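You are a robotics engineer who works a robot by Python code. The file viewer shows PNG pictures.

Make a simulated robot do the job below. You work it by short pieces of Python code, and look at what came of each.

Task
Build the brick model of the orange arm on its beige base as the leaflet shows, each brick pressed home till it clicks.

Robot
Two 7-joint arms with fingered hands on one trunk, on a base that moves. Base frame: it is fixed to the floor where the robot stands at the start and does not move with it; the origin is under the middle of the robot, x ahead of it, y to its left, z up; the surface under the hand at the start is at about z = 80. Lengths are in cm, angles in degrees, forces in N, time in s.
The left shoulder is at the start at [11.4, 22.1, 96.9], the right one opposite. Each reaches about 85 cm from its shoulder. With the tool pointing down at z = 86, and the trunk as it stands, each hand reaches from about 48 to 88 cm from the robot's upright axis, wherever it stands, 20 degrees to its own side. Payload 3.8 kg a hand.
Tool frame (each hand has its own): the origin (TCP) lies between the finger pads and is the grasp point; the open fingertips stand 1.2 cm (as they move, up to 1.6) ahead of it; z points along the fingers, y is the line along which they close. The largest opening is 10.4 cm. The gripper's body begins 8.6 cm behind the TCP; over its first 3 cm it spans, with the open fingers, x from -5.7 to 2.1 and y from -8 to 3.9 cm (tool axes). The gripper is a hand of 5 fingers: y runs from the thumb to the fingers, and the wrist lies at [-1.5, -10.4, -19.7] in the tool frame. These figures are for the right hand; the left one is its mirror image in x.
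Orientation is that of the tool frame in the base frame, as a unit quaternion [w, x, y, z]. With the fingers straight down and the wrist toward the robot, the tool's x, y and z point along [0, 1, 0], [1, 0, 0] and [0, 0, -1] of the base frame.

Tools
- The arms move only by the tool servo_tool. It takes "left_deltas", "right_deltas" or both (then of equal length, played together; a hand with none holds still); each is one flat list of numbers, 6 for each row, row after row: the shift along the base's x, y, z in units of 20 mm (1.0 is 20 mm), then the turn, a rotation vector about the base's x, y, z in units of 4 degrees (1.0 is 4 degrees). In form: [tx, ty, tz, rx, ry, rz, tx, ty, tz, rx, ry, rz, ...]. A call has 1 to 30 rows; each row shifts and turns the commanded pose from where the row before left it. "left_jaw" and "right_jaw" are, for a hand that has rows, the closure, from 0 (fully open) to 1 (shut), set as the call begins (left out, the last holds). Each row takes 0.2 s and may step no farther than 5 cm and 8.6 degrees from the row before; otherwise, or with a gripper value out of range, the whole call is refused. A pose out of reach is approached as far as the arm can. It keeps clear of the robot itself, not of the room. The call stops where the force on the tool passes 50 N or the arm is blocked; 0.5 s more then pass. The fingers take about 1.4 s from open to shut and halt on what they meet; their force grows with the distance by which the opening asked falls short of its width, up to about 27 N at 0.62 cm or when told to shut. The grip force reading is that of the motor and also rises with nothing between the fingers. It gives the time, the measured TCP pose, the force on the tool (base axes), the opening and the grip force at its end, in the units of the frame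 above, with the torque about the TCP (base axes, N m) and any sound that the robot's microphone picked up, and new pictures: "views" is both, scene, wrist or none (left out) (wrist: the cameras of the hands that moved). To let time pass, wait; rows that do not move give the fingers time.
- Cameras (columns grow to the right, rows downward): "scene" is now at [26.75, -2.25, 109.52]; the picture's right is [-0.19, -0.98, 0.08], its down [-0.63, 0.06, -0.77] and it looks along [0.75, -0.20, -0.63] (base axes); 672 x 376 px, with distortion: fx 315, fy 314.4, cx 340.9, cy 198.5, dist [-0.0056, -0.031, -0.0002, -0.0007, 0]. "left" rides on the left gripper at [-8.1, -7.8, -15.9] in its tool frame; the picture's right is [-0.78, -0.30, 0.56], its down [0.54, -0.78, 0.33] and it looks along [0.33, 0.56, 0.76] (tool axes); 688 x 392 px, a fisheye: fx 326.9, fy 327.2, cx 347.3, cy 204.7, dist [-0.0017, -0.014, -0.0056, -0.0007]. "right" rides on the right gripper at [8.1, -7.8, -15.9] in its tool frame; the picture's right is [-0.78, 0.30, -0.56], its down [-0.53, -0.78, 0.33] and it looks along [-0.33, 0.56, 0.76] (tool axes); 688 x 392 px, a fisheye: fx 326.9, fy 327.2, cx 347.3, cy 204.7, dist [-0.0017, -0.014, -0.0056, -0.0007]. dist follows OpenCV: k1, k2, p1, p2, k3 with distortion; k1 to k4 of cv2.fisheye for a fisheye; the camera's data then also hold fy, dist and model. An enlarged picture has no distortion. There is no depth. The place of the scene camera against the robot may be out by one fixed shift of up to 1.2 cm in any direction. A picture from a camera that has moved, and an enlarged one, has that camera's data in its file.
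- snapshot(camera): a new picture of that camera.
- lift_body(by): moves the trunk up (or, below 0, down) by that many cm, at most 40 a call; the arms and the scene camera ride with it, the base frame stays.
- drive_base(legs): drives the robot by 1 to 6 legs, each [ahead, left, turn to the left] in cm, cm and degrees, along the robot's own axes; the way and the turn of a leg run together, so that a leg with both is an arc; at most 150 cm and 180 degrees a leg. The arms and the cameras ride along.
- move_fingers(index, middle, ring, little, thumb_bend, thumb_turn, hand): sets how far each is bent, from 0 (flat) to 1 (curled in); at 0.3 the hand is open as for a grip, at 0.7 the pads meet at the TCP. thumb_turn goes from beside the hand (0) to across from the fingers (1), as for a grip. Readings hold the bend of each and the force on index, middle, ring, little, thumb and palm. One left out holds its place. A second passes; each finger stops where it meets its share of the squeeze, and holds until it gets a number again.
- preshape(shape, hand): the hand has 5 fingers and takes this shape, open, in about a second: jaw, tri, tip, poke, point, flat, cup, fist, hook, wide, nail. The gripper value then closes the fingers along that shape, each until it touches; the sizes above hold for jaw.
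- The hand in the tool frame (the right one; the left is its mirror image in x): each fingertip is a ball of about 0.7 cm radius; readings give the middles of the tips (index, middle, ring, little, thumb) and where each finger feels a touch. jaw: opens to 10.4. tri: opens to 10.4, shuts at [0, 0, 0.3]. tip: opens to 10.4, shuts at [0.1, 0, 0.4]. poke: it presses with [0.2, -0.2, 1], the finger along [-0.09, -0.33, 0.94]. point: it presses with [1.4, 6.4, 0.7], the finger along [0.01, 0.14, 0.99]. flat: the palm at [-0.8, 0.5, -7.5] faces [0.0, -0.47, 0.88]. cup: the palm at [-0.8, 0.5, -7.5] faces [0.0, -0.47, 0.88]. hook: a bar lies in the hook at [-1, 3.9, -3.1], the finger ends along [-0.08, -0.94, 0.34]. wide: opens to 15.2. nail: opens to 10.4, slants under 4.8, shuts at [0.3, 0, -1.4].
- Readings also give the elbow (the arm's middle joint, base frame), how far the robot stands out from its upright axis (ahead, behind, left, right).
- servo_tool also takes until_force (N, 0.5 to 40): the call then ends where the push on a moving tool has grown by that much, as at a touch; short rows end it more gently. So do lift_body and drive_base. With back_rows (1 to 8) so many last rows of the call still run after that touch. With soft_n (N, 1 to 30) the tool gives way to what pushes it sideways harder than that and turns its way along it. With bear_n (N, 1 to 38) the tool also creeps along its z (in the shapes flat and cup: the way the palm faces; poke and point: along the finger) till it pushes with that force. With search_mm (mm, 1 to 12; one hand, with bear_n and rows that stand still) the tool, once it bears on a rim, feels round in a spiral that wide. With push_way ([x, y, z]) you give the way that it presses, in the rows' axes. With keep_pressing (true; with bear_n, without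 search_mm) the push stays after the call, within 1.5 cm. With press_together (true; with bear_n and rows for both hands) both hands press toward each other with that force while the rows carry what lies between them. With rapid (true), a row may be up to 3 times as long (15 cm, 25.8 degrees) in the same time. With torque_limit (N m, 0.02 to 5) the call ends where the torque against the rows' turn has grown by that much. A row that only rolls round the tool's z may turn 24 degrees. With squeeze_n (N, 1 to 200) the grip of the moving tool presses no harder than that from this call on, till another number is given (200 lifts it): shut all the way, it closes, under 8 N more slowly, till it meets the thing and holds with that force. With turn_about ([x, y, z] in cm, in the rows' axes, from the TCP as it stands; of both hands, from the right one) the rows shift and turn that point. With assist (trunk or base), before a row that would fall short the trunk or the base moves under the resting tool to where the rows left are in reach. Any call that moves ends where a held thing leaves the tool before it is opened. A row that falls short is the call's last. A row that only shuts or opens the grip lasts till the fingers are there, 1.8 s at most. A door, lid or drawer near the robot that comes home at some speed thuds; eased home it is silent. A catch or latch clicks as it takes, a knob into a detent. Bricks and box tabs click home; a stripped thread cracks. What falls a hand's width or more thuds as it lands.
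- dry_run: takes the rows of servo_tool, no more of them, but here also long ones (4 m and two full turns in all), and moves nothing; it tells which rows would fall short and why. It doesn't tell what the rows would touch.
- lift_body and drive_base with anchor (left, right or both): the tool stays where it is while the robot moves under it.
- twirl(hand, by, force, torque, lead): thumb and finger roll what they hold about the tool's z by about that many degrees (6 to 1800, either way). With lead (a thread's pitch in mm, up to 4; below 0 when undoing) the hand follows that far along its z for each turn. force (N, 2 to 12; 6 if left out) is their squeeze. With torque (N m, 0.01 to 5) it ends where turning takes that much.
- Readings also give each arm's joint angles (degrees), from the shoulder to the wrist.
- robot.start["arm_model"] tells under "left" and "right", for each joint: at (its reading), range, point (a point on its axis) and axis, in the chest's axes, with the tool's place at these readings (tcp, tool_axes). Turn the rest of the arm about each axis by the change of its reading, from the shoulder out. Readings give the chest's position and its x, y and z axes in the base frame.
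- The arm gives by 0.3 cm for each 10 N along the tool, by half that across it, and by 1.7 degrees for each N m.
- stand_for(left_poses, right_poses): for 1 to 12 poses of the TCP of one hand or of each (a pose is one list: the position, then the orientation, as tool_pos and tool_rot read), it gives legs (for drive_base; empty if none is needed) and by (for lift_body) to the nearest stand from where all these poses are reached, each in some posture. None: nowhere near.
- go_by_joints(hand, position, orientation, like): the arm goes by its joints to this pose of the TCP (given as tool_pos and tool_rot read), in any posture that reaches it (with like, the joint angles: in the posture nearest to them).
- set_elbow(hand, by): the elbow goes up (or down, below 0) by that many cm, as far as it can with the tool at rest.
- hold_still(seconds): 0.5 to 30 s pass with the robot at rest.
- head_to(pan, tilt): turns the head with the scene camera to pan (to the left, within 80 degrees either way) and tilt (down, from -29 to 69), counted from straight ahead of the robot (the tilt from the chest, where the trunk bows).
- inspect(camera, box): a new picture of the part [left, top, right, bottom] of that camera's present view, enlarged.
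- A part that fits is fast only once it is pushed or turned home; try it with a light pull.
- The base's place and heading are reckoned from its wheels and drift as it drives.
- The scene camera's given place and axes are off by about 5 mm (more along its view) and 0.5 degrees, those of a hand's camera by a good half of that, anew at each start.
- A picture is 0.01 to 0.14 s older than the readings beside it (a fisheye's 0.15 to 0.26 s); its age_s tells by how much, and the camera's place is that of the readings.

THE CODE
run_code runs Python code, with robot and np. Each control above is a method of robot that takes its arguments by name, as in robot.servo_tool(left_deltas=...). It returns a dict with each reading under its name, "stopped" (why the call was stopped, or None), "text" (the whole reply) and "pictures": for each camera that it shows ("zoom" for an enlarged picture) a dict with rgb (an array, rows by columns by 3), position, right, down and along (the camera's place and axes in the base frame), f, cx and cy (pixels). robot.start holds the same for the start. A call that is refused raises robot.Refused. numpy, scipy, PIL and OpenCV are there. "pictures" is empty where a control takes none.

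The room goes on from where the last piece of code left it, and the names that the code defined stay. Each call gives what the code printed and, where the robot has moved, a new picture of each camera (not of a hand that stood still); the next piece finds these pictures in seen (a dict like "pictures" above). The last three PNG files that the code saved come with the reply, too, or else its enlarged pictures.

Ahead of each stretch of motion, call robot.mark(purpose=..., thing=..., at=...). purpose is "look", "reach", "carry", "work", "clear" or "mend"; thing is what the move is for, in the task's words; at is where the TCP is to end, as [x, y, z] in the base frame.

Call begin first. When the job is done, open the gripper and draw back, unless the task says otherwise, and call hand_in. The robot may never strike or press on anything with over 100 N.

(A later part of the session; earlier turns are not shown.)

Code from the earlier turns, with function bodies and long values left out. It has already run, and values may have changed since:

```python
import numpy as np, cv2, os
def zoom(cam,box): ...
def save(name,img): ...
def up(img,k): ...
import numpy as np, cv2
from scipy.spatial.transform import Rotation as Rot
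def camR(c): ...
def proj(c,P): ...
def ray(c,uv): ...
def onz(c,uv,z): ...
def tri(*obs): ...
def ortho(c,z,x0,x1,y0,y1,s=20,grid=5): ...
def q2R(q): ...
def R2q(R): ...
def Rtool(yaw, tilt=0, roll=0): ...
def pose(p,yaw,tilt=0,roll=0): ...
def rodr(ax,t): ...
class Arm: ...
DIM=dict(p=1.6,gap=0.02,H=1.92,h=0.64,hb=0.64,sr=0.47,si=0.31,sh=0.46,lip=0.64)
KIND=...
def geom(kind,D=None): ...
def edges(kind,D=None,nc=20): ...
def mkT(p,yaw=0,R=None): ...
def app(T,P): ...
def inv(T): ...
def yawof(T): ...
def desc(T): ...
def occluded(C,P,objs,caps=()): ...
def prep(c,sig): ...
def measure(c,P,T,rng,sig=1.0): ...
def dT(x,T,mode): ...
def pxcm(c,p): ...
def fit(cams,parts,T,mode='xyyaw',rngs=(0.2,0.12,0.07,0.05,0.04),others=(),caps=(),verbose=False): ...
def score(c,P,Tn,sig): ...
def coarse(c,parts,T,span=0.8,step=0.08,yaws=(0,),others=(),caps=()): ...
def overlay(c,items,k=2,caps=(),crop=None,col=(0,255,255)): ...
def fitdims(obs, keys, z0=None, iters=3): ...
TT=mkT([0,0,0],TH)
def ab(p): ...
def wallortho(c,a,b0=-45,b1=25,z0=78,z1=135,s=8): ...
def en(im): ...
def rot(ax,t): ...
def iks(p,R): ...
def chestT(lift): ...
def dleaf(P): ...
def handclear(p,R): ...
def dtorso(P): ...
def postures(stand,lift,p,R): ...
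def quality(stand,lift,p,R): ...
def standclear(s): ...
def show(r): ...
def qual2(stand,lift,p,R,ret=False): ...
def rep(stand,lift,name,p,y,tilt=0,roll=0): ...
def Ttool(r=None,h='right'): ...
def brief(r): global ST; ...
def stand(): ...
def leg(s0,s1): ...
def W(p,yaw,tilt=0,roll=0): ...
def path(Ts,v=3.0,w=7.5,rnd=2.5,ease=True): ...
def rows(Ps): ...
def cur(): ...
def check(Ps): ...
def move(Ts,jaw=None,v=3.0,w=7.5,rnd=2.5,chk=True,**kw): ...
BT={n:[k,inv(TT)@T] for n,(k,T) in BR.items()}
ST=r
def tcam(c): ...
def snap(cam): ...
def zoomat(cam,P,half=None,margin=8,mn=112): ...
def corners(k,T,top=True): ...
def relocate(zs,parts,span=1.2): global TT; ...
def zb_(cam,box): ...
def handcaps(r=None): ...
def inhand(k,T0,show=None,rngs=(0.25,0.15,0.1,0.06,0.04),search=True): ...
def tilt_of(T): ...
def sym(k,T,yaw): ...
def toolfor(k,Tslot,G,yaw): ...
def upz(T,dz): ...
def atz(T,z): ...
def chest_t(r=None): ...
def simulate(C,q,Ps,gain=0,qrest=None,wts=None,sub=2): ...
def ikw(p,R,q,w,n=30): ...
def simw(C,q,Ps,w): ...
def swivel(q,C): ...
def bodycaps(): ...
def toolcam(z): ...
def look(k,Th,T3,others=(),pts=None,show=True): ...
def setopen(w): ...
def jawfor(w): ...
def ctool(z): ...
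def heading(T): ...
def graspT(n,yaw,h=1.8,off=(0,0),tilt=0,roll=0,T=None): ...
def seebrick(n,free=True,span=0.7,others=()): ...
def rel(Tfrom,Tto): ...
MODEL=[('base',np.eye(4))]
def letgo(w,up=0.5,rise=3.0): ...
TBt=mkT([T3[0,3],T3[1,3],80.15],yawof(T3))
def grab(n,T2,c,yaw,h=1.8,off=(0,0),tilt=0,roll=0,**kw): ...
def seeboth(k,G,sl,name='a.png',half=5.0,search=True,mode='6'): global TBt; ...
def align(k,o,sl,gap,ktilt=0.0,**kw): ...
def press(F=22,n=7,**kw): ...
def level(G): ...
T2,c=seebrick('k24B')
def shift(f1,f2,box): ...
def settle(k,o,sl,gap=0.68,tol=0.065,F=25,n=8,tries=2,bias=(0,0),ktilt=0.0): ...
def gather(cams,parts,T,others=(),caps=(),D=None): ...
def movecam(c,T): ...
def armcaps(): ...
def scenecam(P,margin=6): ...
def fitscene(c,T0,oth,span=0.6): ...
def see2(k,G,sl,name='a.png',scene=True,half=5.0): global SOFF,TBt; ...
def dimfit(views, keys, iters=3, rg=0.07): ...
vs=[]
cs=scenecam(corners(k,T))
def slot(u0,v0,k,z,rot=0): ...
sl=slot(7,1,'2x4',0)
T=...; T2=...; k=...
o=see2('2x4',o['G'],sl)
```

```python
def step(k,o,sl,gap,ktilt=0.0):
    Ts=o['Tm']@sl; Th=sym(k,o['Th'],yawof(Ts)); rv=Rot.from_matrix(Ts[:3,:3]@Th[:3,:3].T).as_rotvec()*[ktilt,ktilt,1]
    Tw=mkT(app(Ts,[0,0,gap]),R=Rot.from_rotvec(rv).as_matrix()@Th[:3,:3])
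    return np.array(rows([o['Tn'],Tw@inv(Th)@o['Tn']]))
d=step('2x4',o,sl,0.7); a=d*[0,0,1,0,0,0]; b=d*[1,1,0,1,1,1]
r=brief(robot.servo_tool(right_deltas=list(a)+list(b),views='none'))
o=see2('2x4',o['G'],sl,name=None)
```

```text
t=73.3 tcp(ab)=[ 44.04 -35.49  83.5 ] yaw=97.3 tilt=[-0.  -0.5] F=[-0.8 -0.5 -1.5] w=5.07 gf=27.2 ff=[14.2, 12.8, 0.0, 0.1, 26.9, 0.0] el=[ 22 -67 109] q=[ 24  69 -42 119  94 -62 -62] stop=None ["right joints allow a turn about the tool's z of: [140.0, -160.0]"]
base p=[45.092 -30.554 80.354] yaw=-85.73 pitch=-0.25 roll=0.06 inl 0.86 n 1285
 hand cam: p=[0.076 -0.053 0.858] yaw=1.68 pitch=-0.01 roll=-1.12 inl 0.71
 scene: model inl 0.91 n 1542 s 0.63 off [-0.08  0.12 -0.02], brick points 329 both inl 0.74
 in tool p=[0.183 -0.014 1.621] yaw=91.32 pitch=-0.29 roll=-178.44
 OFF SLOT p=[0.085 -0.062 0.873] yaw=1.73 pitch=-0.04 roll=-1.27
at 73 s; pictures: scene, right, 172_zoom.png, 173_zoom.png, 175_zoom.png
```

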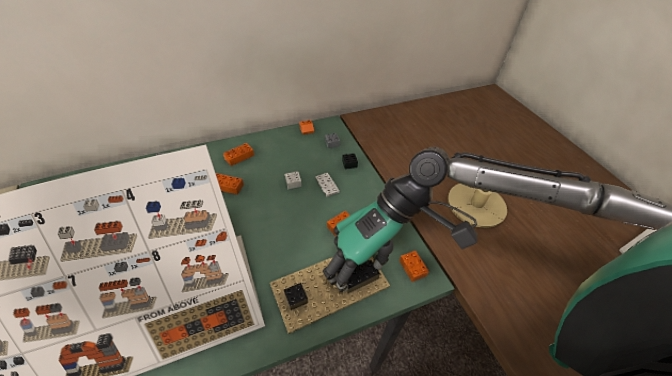

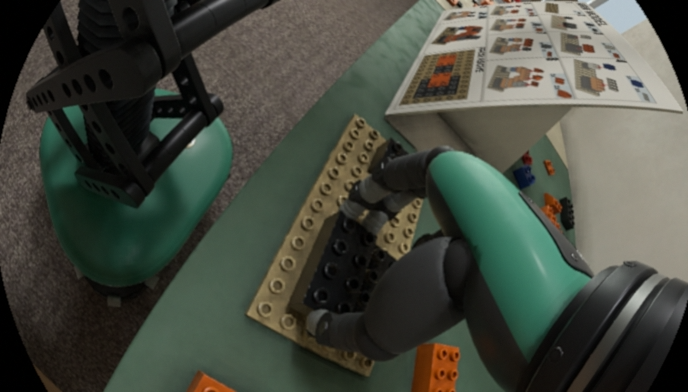

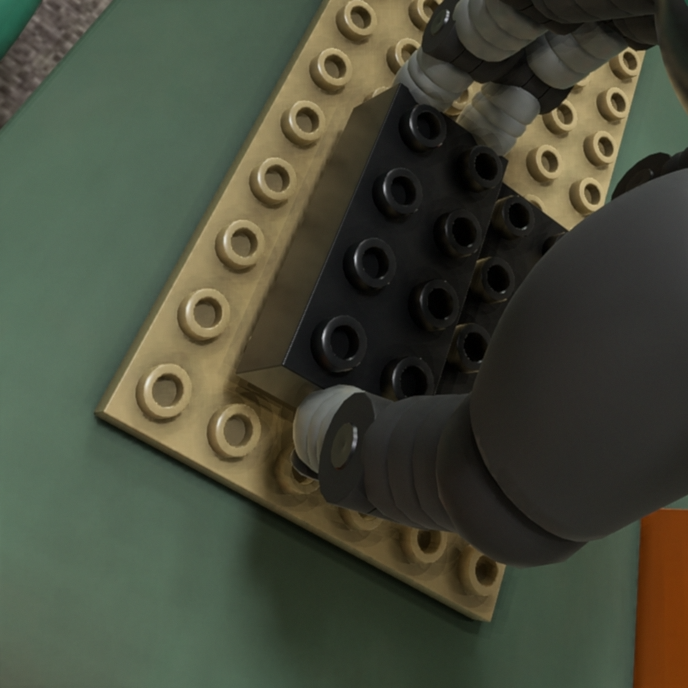

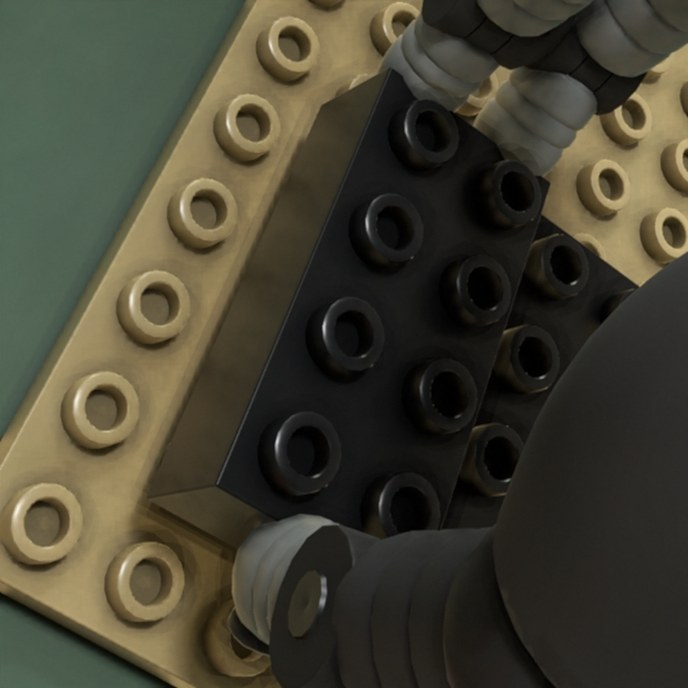

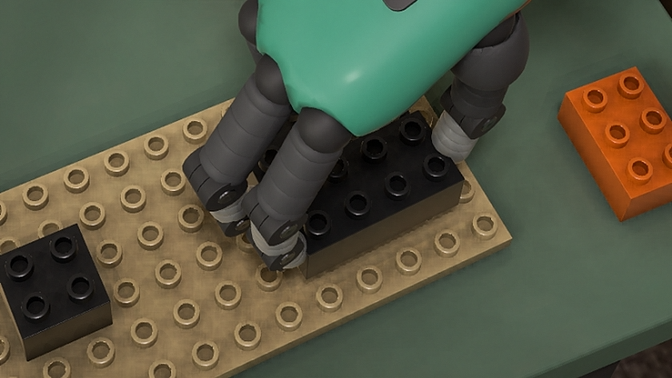

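```python
def nudge(k,o,sl,gap,ktilt=0.0,bias=(0,0),name='a.png'):
    d=step(k,o,sl@mkT([bias[0],bias[1],0]),gap,ktilt); n=max(1,int(np.ceil(np.linalg.norm(d[:3])*2/0.8)))
    brief(robot.servo_tool(right_deltas=list(d/n)*n,views='none')); return see2(k,o['G'],sl,name=name)
o=nudge('2x4',o,sl,0.68,ktilt=0.7,bias=(0,-0.02))
```

```text
t=73.7 tcp(ab)=[ 44.01 -35.39  83.39] yaw=95.8 tilt=[-0.2 -1. ] F=[-0.   0.3 -0.8] w=5.07 gf=26.9 ff=[13.8, 13.2, 0.1, 0.0, 26.8, 0.1] el=[ 22 -67 109] q=[ 24  69 -42 120  94 -60 -61] stop=None ["right joints allow a turn about the tool's z of: [170.0, -160.0]"]
base p=[45.248 -30.455 80.273] yaw=-87.09 pitch=0.16 roll=0.56 inl 0.85 n 1290
 hand cam: p=[0.032 -0.053 0.887] yaw=1.46 pitch=-0.18 roll=-0.78 inl 0.72
 scene: model inl 0.92 n 1575 s 0.49 off [ 0.13  0.12 -0.09], brick points 318 both inl 0.59
 in tool p=[0.172 -0.001 1.644] yaw=91.28 pitch=-0.21 roll=-178.66
 OFF SLOT p=[0.021 -0.046 0.873] yaw=1.53 pitch=-0.07 roll=-0.82
at 74 s; pictures: scene, a.png
```

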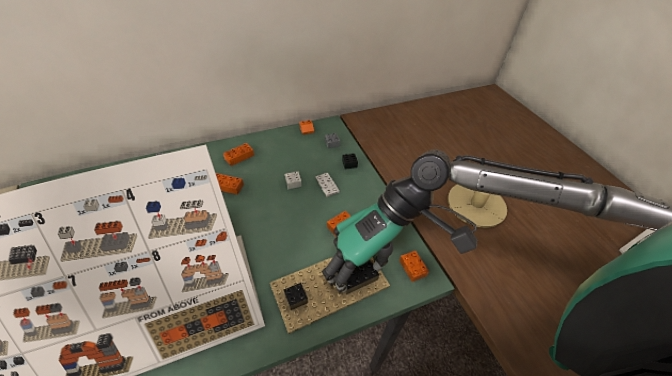

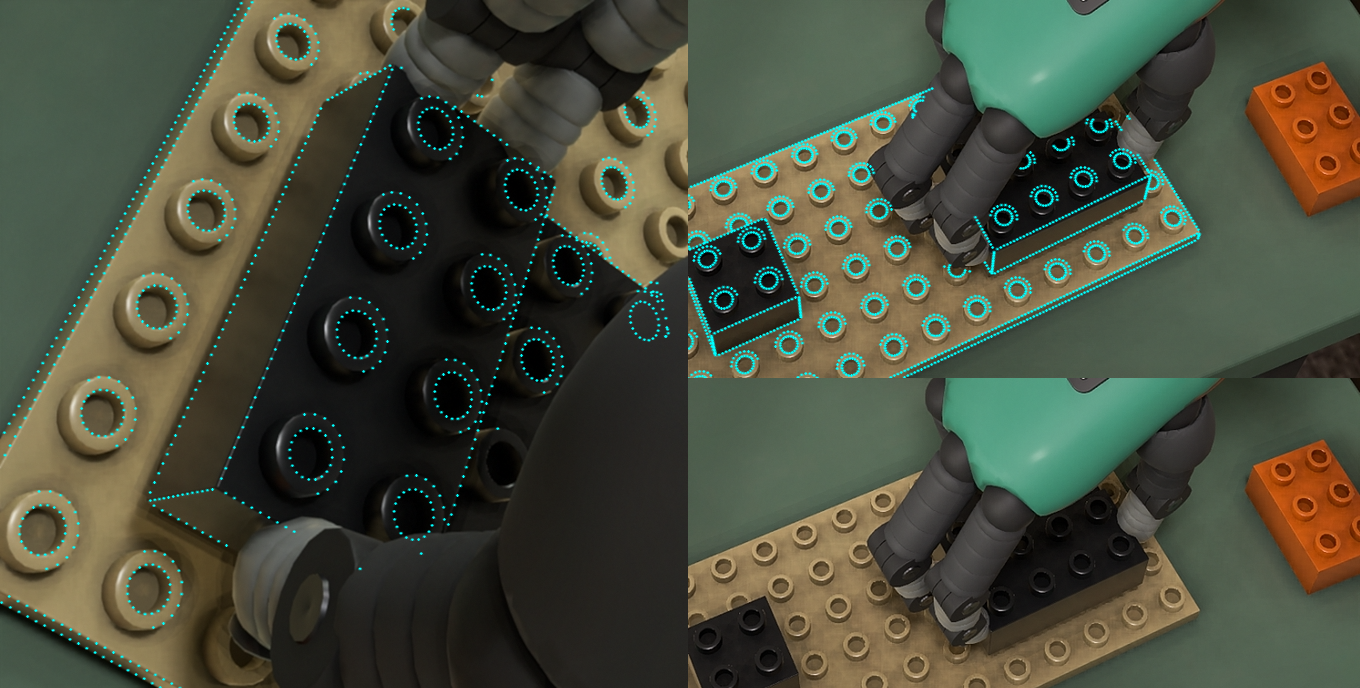

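```python
fs=sorted(f for f in os.listdir('pics') if 'scene' in f and f.endswith('png'))
for i in range(-5,-1):
    print(fs[i],fs[i+1],shift(fs[i],fs[i+1],(268,272,312,335)),shift(fs[i],fs[i+1],(375,275,395,297)),'leaflet',shift(fs[i],fs[i+1],(150,270,250,350)))
LOG=[]
def logit(o): LOG.append(dict(t=ST['time'],q=ST['right_joint angles'],Tn=o['Tn'].copy(),Tm=o['Tm'].copy(),tool=cur(),F=ST['right_ft_force']))
logit(o)
o=nudge('2x4',o,sl,0.62,ktilt=0.5,bias=(0,-0.01)); logit(o)
```

```text
169_scene.png 174_scene.png [-0.03 -0.03] [-0.56 -0.51] leaflet [-0.07  0.13]
174_scene.png 176_scene.png [ 0.   -0.01] [-0.01  0.01] leaflet [0.01 0.  ]
176_scene.png 181_scene.png [-0.   -0.02] [-0.15 -0.15] leaflet [ 0.05 -0.05]
181_scene.png 183_scene.png [ 0.02 -0.  ] [ 0.01 -0.  ] leaflet [-0. -0.]
t=74.3 tcp(ab)=[ 44.12 -35.44  83.14] yaw=94.3 tilt=[ 0.  -1.5] F=[ 0.2 -0.6 -1.2] w=5.08 gf=27.0 ff=[14.1, 12.4, 0.1, 0.0, 26.5, 0.1] el=[ 22 -67 110] q=[ 23  70 -42 120  92 -58 -60] stop=None ["right joints allow a turn about the tool's z of: [170.0, -160.0]"]
base p=[45.311 -30.594 80.167] yaw=-86.31 pitch=-0.25 roll=0.11 inl 0.87 n 1262
 hand cam: p=[-0.044 -0.045 0.533] yaw=-0.78 pitch=-0.03 roll=0.04 inl 0.75
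 scene: model inl 0.91 n 1577 s 0.57 off [ 0.1  -0.1  -0.13], brick points 323 both inl 0.61
 in tool p=[0.213 -0.018 1.629] yaw=91.33 pitch=-0.37 roll=-178.70
 OFF SLOT p=[-0.038 -0.050 0.541] yaw=-0.80 pitch=-0.10 roll=0.04
at 74 s; pictures: scene, right, a.png
```

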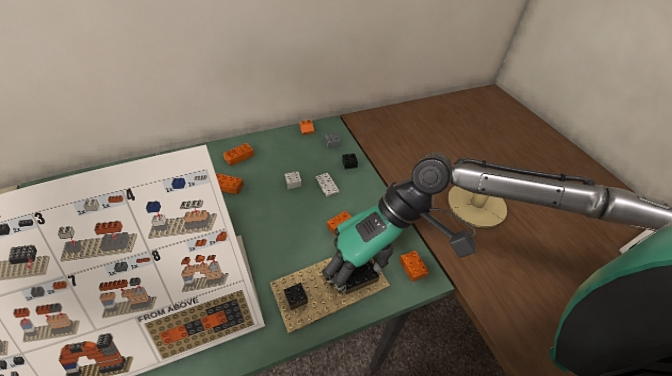

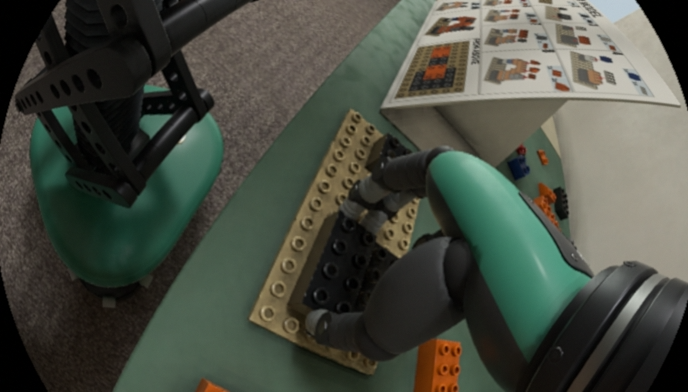

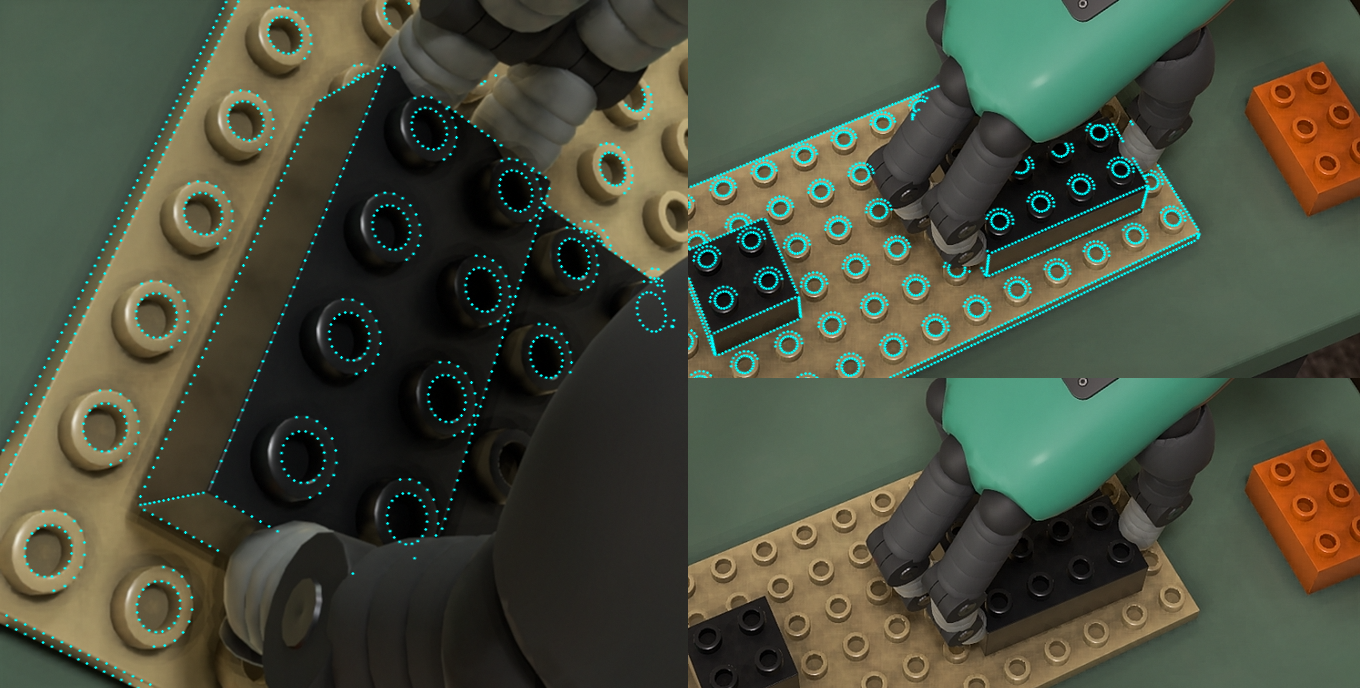

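```python
print(o['ch']['age_s'],o['c2']['age_s'])
r=brief(robot.hold_still(seconds=0.5))
o=see2('2x4',o['G'],sl)
```

```text
0.208 0.028
t=74.8 tcp(ab)=[ 44.14 -35.43  83.15] yaw=94.3 tilt=[ 0.  -1.5] F=[0.5 0.4 0.1] w=5.08 gf=27.2 ff=[14.1, 12.3, 0.0, 0.0, 26.4, 0.1] el=[ 22 -67 110] q=[ 23  70 -42 120  92 -58 -60] stop=None 
base p=[45.283 -30.585 80.284] yaw=-86.09 pitch=-0.29 roll=0.12 inl 0.85 n 1250
 hand cam: p=[-0.060 -0.049 0.397] yaw=-1.65 pitch=0.17 roll=0.13 inl 0.72
 scene: model inl 0.91 n 1521 s 0.56 off [ 0.01 -0.02  0.06], brick points 327 both inl 0.79
 in tool p=[0.251 -0.014 1.642] yaw=92.06 pitch=-0.26 roll=-178.80
 OFF SLOT p=[-0.049 -0.059 0.412] yaw=-1.72 pitch=0.08 roll=0.15
at 75 s; pictures: scene, a.png
```

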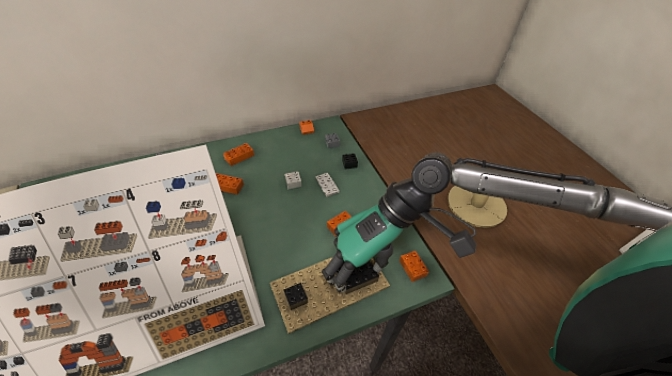

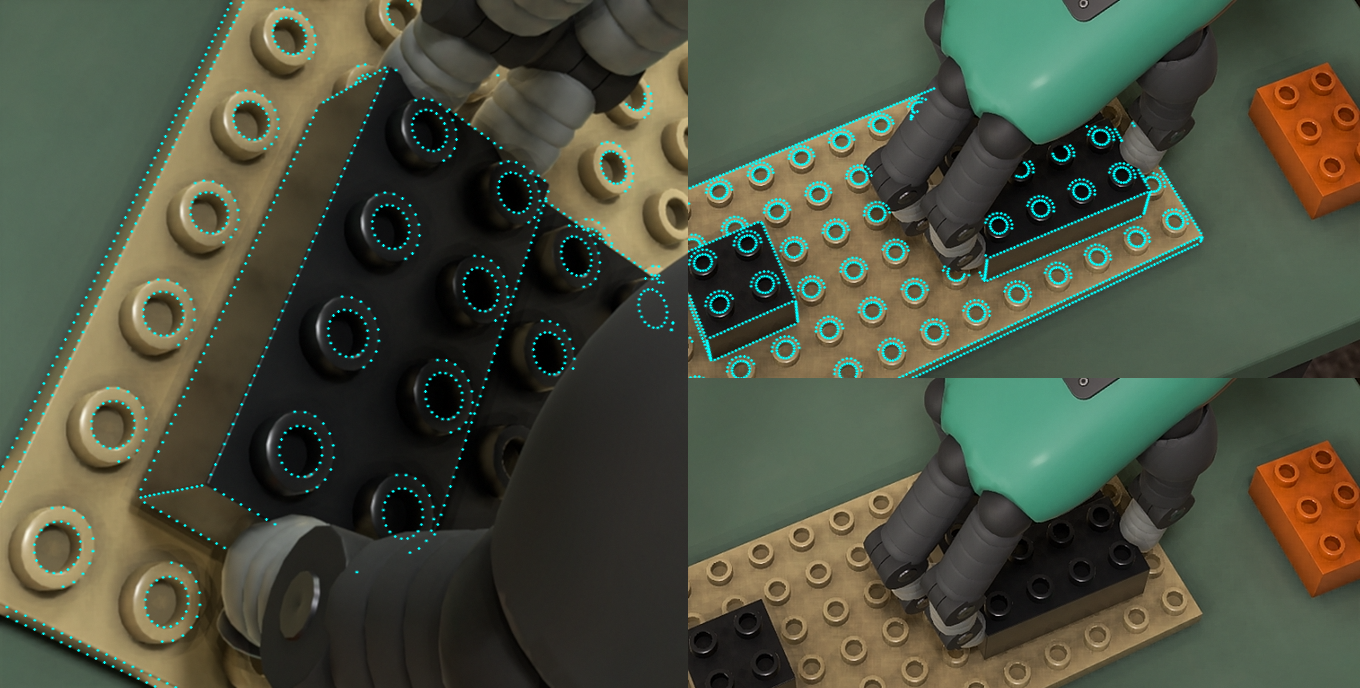

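```python
print(ST['right_fingertips'],ST['right_touch'])
def nudge(k,o,sl,gap,ktilt=0.0,bias=(0,0),name='a.png',scene=True):
    d=step(k,o,sl@mkT([bias[0],bias[1],0]),gap,ktilt); n=max(1,int(np.ceil(np.linalg.norm(d[:3])*2/0.8)))
    brief(robot.servo_tool(right_deltas=list(d/n)*n+[0]*18,views='none')); return see2(k,o['G'],sl,name=name,scene=scene)
o=nudge('2x4',o,sl,0.58,ktilt=0.0,bias=(0,-0.02)); print(ST['right_fingertips'])
```

```text
[[0.95, 3.61, 0.37], [-0.81, 3.65, 0.42], [-2.53, -0.39, -6.5], [-3.66, -0.53, -7.06], [0.31, -3.62, 0.26]] [[0.92, 3.2, 0.37], [-0.72, 3.13, 0.43], None, None, [0.26, -3.2, 0.25]]
t=75.7 tcp(ab)=[ 44.07 -35.56  83.27] yaw=95.8 tilt=[ 0.  -1.4] F=[-0.8  0.3  0. ] w=5.08 gf=26.5 ff=[14.1, 12.5, 0.0, 0.0, 26.5, 0.0] el=[ 22 -67 109] q=[ 23  69 -42 120  93 -59 -61] stop=None ["right joints allow a turn about the tool's z of: [170.0, -160.0]"]
base p=[45.222 -30.725 80.240] yaw=-86.09 pitch=-0.16 roll=0.04 inl 0.83 n 1297
 hand cam: p=[0.030 -0.071 0.598] yaw=-0.14 pitch=0.13 roll=0.08 inl 0.71
 scene: model inl 0.91 n 1535 s 0.55 off [-0.06 -0.14 -0.03], brick points 305 both inl 0.75
 in tool p=[0.246 -0.006 1.652] yaw=91.99 pitch=-0.16 roll=-178.65
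 OFF SLOT p=[0.022 -0.066 0.586] yaw=-0.12 pitch=0.18 roll=0.03
[[0.95, 3.61, 0.37], [-0.81, 3.65, 0.42], [-2.53, -0.39, -6.5], [-3.66, -0.53, -7.06], [0.31, -3.62, 0.26]]
at 76 s; pictures: scene, a.png
```

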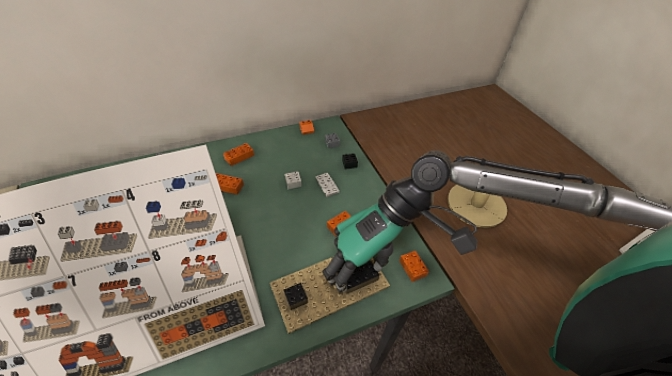

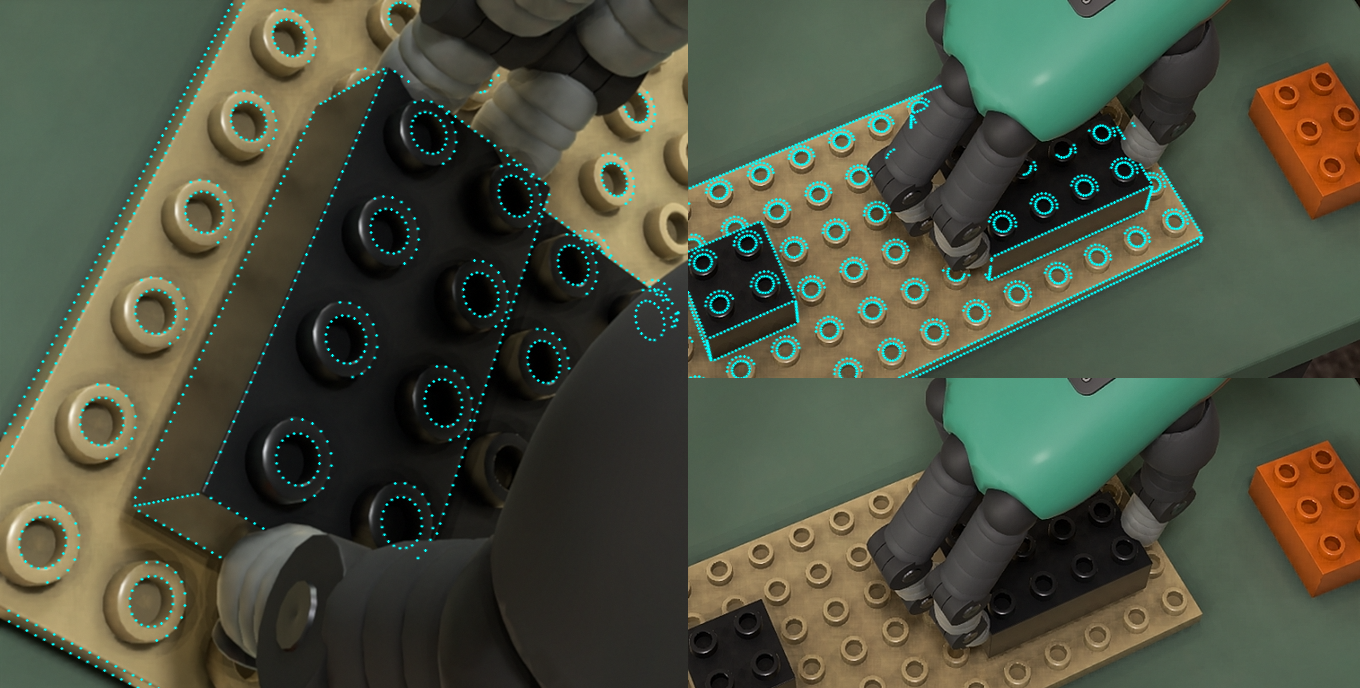

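```python
def enter(k,o,sl,depth=0.12,bias=(0,0),ktilt=0.0,name='a.png',scene=True):
    d=step(k,o,sl@mkT([bias[0],bias[1],0]),depth,ktilt); a=d*[1,1,0,1,1,1]; b=d*[0,0,1,0,0,0]
    brief(robot.servo_tool(right_deltas=list(a)+list(b/2)*2+[0]*18,views='none')); return see2(k,o['G'],sl,name=name,scene=scene)
robot.mark(purpose='work', thing='second black 2x4 brick', at=app(TT,upz(cur(),-0.6)[:3,3]).tolist())
o=enter('2x4',o,sl); print(ST['right_fingertips'])
```

```text
t=77.2 tcp(ab)=[ 44.11 -35.52  82.99] yaw=95.8 tilt=[ 0.  -1.4] F=[ 0.1 -0.   3.9] w=5.09 gf=27.3 ff=[13.9, 12.6, 0.1, 0.0, 26.6, 0.0] el=[ 22 -67 109] q=[ 23  69 -42 120  93 -59 -62] stop=None ["right joints allow a turn about the tool's z of: [170.0, -160.0]"]
base p=[45.251 -30.689 80.223] yaw=-86.16 pitch=-0.28 roll=0.14 inl 0.87 n 1236
 hand cam: p=[-0.001 0.022 0.318] yaw=0.01 pitch=0.10 roll=-0.08 inl 0.70
 scene: model inl 0.92 n 1527 s 0.57 off [ 0.04  0.02 -0.02], brick points 317 both inl 0.80
 in tool p=[0.258 -0.017 1.617] yaw=91.99 pitch=-0.25 roll=-178.59
 OFF SLOT p=[0.004 0.018 0.326] yaw=-0.01 pitch=0.06 roll=-0.01
[[0.95, 3.61, 0.37], [-0.81, 3.65, 0.42], [-2.53, -0.39, -6.5], [-3.66, -0.53, -7.06], [0.31, -3.62, 0.26]]
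at 77 s; pictures: scene, a.png
```

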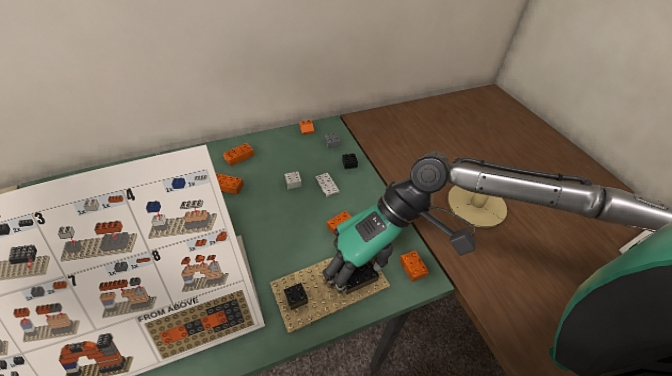

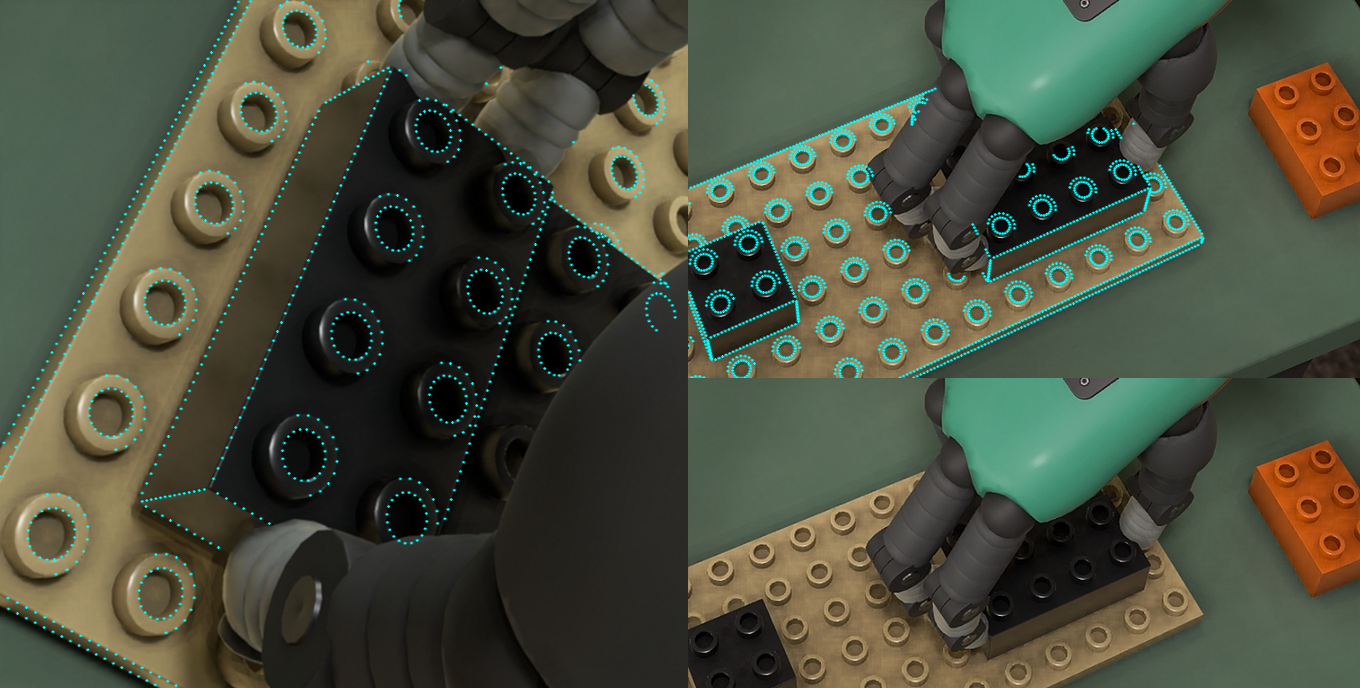

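```python
r=press(25,8); o=see2('2x4',o['G'],sl)
```

```text
t=79.0 tcp(ab)=[ 44.09 -35.44  82.46] yaw=95.7 tilt=[ 0.1 -1.7] F=[-4.  -4.2 23.6] w=5.09 gf=26.4 ff=[13.3, 12.6, 0.0, 0.1, 29.3, 0.0] el=[ 22 -67 109] q=[ 23  68 -42 119  92 -59 -62] stop=None ["right joints allow a turn about the tool's z of: [170.0, -160.0]", 'heard: click']
base p=[45.219 -30.712 80.364] yaw=-86.22 pitch=-0.15 roll=0.04 inl 0.90 n 1165
 hand cam: p=[-0.001 0.016 -0.021] yaw=-0.08 pitch=0.02 roll=-0.20 inl 0.76
 scene: model inl 0.91 n 1529 s 0.54 off [-0.02 -0.03  0.14], brick points 303 both inl 0.81
 in tool p=[0.261 -0.081 1.465] yaw=92.05 pitch=-0.28 roll=-178.34
 OFF SLOT p=[0.003 0.014 -0.015] yaw=-0.11 pitch=-0.02 roll=-0.08
at 79 s; pictures: scene, right, a.png
```

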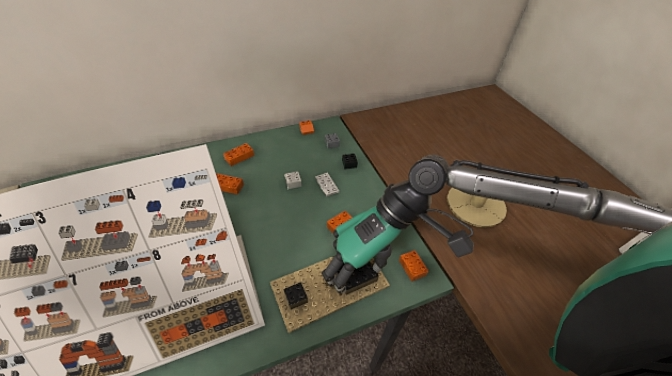

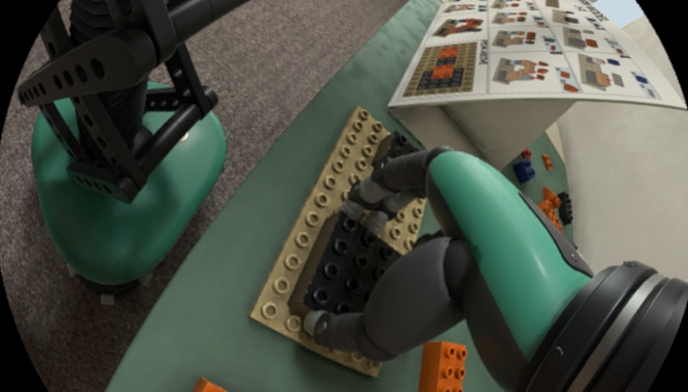

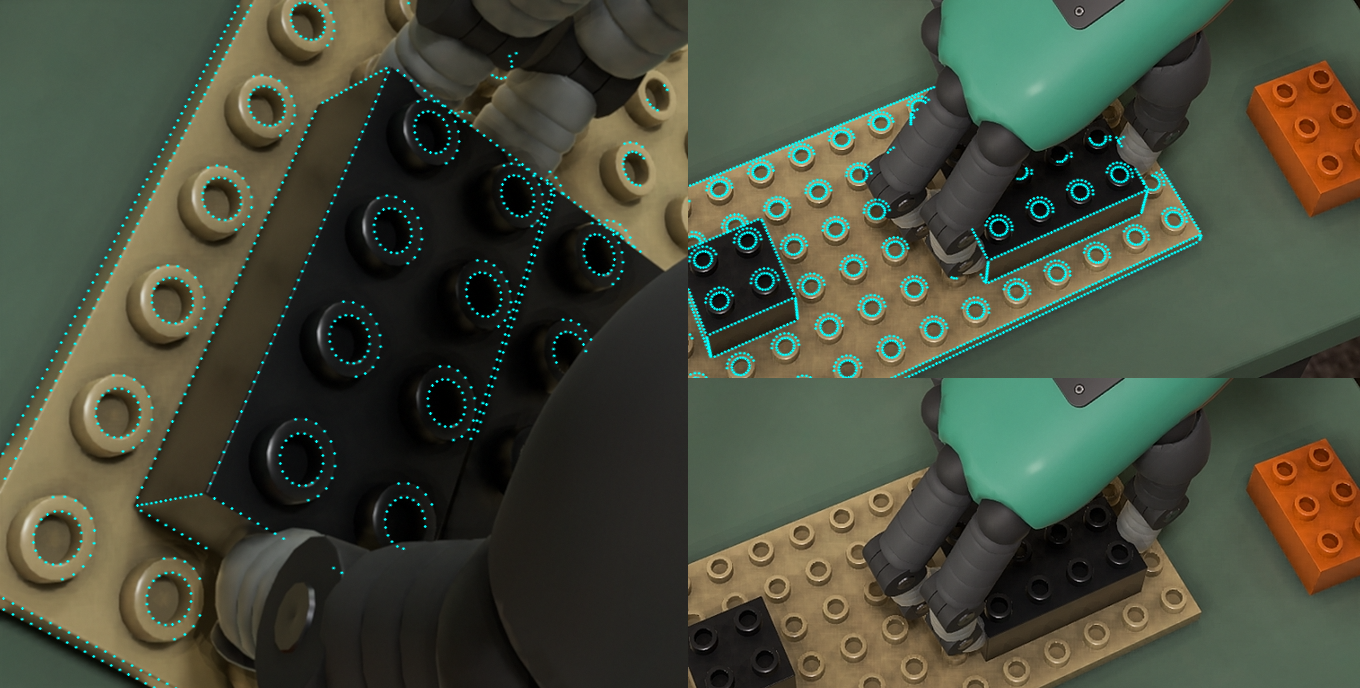

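```python
def move(Ts,jaw=None,v=3.0,w=7.5,rnd=2.5,chk=True,still=2,**kw):
    Ps=path([cur()]+list(Ts),v,w,rnd)
    if chk and not check(Ps): raise RuntimeError('not in reach')
    R_=rows(Ps)+[0]*6*still; kw.setdefault('views','none')
    while R_:
        a=dict(kw)
        if jaw is not None: a['right_jaw']=jaw; jaw=None
        r=robot.servo_tool(right_deltas=R_[:180],**a); R_=R_[180:]
        if r['stopped']: break
    ELB.append((Ps,r['right_joint angles'],ST['right_joint angles'],chest_t(r)))
    return brief(r)
ELB=[]
def brief(r):
    global ST
    ST=r; T=cur(); yaw=heading(T); t=Rot.from_matrix(Rtool(yaw).T@T[:3,:3]).as_rotvec(degrees=True)
    extra=[l for l in r['text'].split('\n') if not l.startswith(('left_','right_','time','trunk','robot x','stands','chest','head pan','right joints allow'))]
    print('t=%.1f tcp=%s yaw=%.1f tilt=%s F=%s w=%.2f ff=%s el=%s q=%s %s %s'%(r['time'],np.round(T[:3,3],2),yaw,np.round(t[:2],1),np.round(np.array(r['right_ft_force'])@TT[:3,:3],1),r['right_gripper_width'],[round(x) for x in r['right_finger forces']],np.round(ab(r['right_elbow'])).astype(int),np.round(r['right_joint angles']).astype(int),r['stopped'] or '',extra or ''))
    return r
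def mark(p,thing,T): robot.mark(purpose=p,thing=thing,at=[round(float(x),1) for x in app(TT,T[:3,3])])
def grab(n,T2,c,yaw,h=1.8,off=(0,0),tilt=0,roll=0,name='a.png',**kw):
    Tp=graspT(n,yaw,h,off,tilt,roll,T=T2); Tn=ctool(c['raw'])
    r=move([rel(Tn,Tp)],v=1.6,rnd=1.0,chk=False,still=0)
    r=brief(robot.servo_tool(right_deltas=[0]*6,right_jaw=1.0,views='none',**kw))
    k=BT[n][0]; z0=zoomat('right',corners(k,T2),margin=12)
    Th,info,c2=inhand(k,ctool(z0)@inv(Tp)@T2); G=inv(ctool(c2['raw']))@Th
    print('held inl',info['inl'],'| in tool',desc(G),r['right_touch'])
    if name: save(name,overlay(c2,[(k,Th)],k=1,caps=c2['caps']))
    return G
MODEL.append(('2x4',sl))
mark('clear','second black 2x4 brick',upz(cur(),3)); r=letgo(7.9,up=1.1)
Tp=graspT('w22',-5); setopen(5.2); mark('reach','white 2x2 brick',Tp)
r=move([W([52,-35,88],80),atz(Tp,87.5),atz(Tp,85.5)],jaw=jawfor(5.2))
T2,c=seebrick('w22'); save('a.png',overlay(c,[('2x2',T2)],k=1))
```

```text
t=80.5 tcp=[ 44.22 -35.38  85.59] yaw=95.8 tilt=[-0.1 -1.5] F=[ 0.2 -0.1 -1.2] w=7.87 ff=[0, 0, 0, 0, 0, 0] el=[ 22 -67 110] q=[ 24  71 -40 122  95 -61 -59]  
rows 17 hand clear (leaflet, wall) [ 3.6 15.4] every row is in reach
t=84.4 tcp=[ 71.57 -31.97  85.42] yaw=-5.0 tilt=[ 0.  -0.3] F=[ 0.7  0.  -1. ] w=5.17 ff=[0, 0, 0, 0, 0, 0] el=[ 35 -52 102] q=[ 48  28 -46  85  22 -74  46]  
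w22 seen: score 0.49 p=[71.768 -31.417 80.449] yaw=-4.90 pitch=0.00 roll=0.00 inl 0.87 n 309 | from map [0.05 0.44 0.3 ] 0.3 | in tool [0.49 0.08 4.96]
at 84 s; pictures: scene, right, a.png
```

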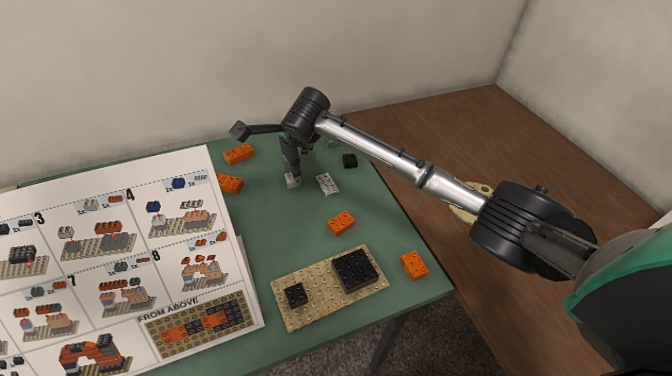

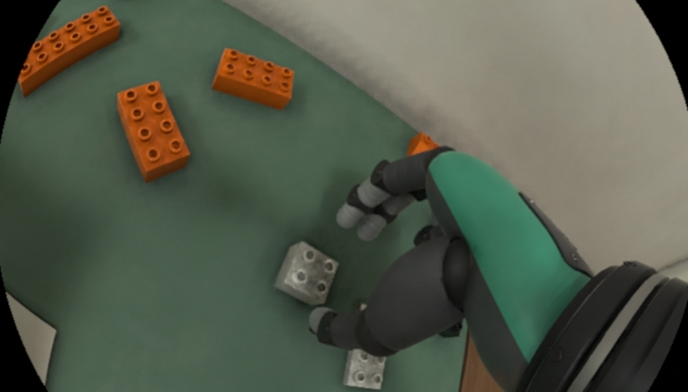

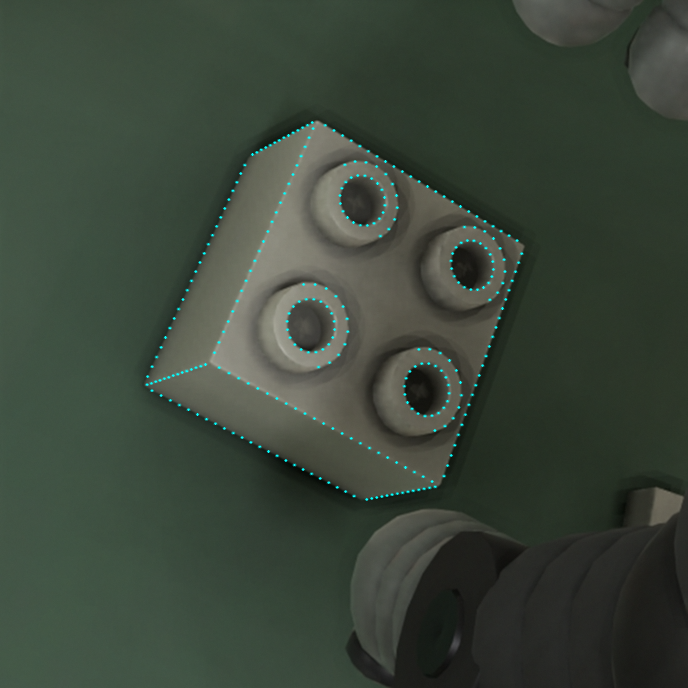

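```python
G=grab('w22',T2,c,-5,h=1.7,name='g.png')
assert np.abs(G[:2,3]).max()<0.4 and abs(G[2,3]-1.7)<0.35
sl=slot(1,2,'2x2',1.92); Tgt=toolfor('2x2',TBt@sl,level(G),3); setopen(3.2); mark('carry','white 2x2 brick',Tgt)
T0=cur()
r=move([atz(T0,86.3),W([58,-31.5,86.5],3),atz(Tgt,86.4),upz(Tgt,1.0)],still=3)
o=see2('2x2',G,sl)
```

```text
t=85.7 tcp=[ 71.92 -31.54  82.12] yaw=-5.0 tilt=[0.1 0.1] F=[ 0.4  0.8 -0.3] w=5.17 ff=[0, 0, 0, 0, 0, 0] el=[ 34 -51 101] q=[ 46  27 -47  82  19 -69  47]  
t=87.4 tcp=[ 71.93 -31.55  82.14] yaw=-5.0 tilt=[0.1 0.1] F=[-0.   0.2  0.4] w=2.26 ff=[13, 12, 0, 0, 26, 0] el=[ 34 -51 101] q=[ 46  27 -47  82  19 -69  47]  
held inl 0.77 | in tool p=[-0.043 -0.062 1.789] yaw=91.50 pitch=-0.63 roll=179.34 [[0.84, 1.6, 0.38], [-0.89, 1.51, 0.4], None, None, [0.15, -1.62, 0.23]]
rows 14 hand clear (leaflet, wall) [ 1.4 15.8] every row is in reach
t=90.9 tcp=[ 44.81 -24.1   85.64] yaw=5.4 tilt=[-0.1  0.1] F=[0.2 0.8 0.6] w=2.14 ff=[14, 13, 0, 0, 27, 0] el=[ 25 -57  98] q=[ 24  40 -57 137   5 -92  64]  
base p=[45.188 -30.615 80.405] yaw=-86.10 pitch=-0.13 roll=-0.17 inl 0.85 n 1490
 hand cam: p=[0.049 -0.099 0.923] yaw=0.45 pitch=-0.95 roll=-0.54 inl 0.79
 scene: model inl 0.92 n 213 s 0.65 off [ 0.01  0.11 -0.15], brick points 0
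 in tool p=[-0.095 -0.079 1.825] yaw=90.98 pitch=-0.81 roll=178.82
 OFF SLOT p=[0.049 -0.099 0.923] yaw=0.45 pitch=-0.95 roll=-0.54
at 91 s; pictures: scene, right, g.png, a.png
```

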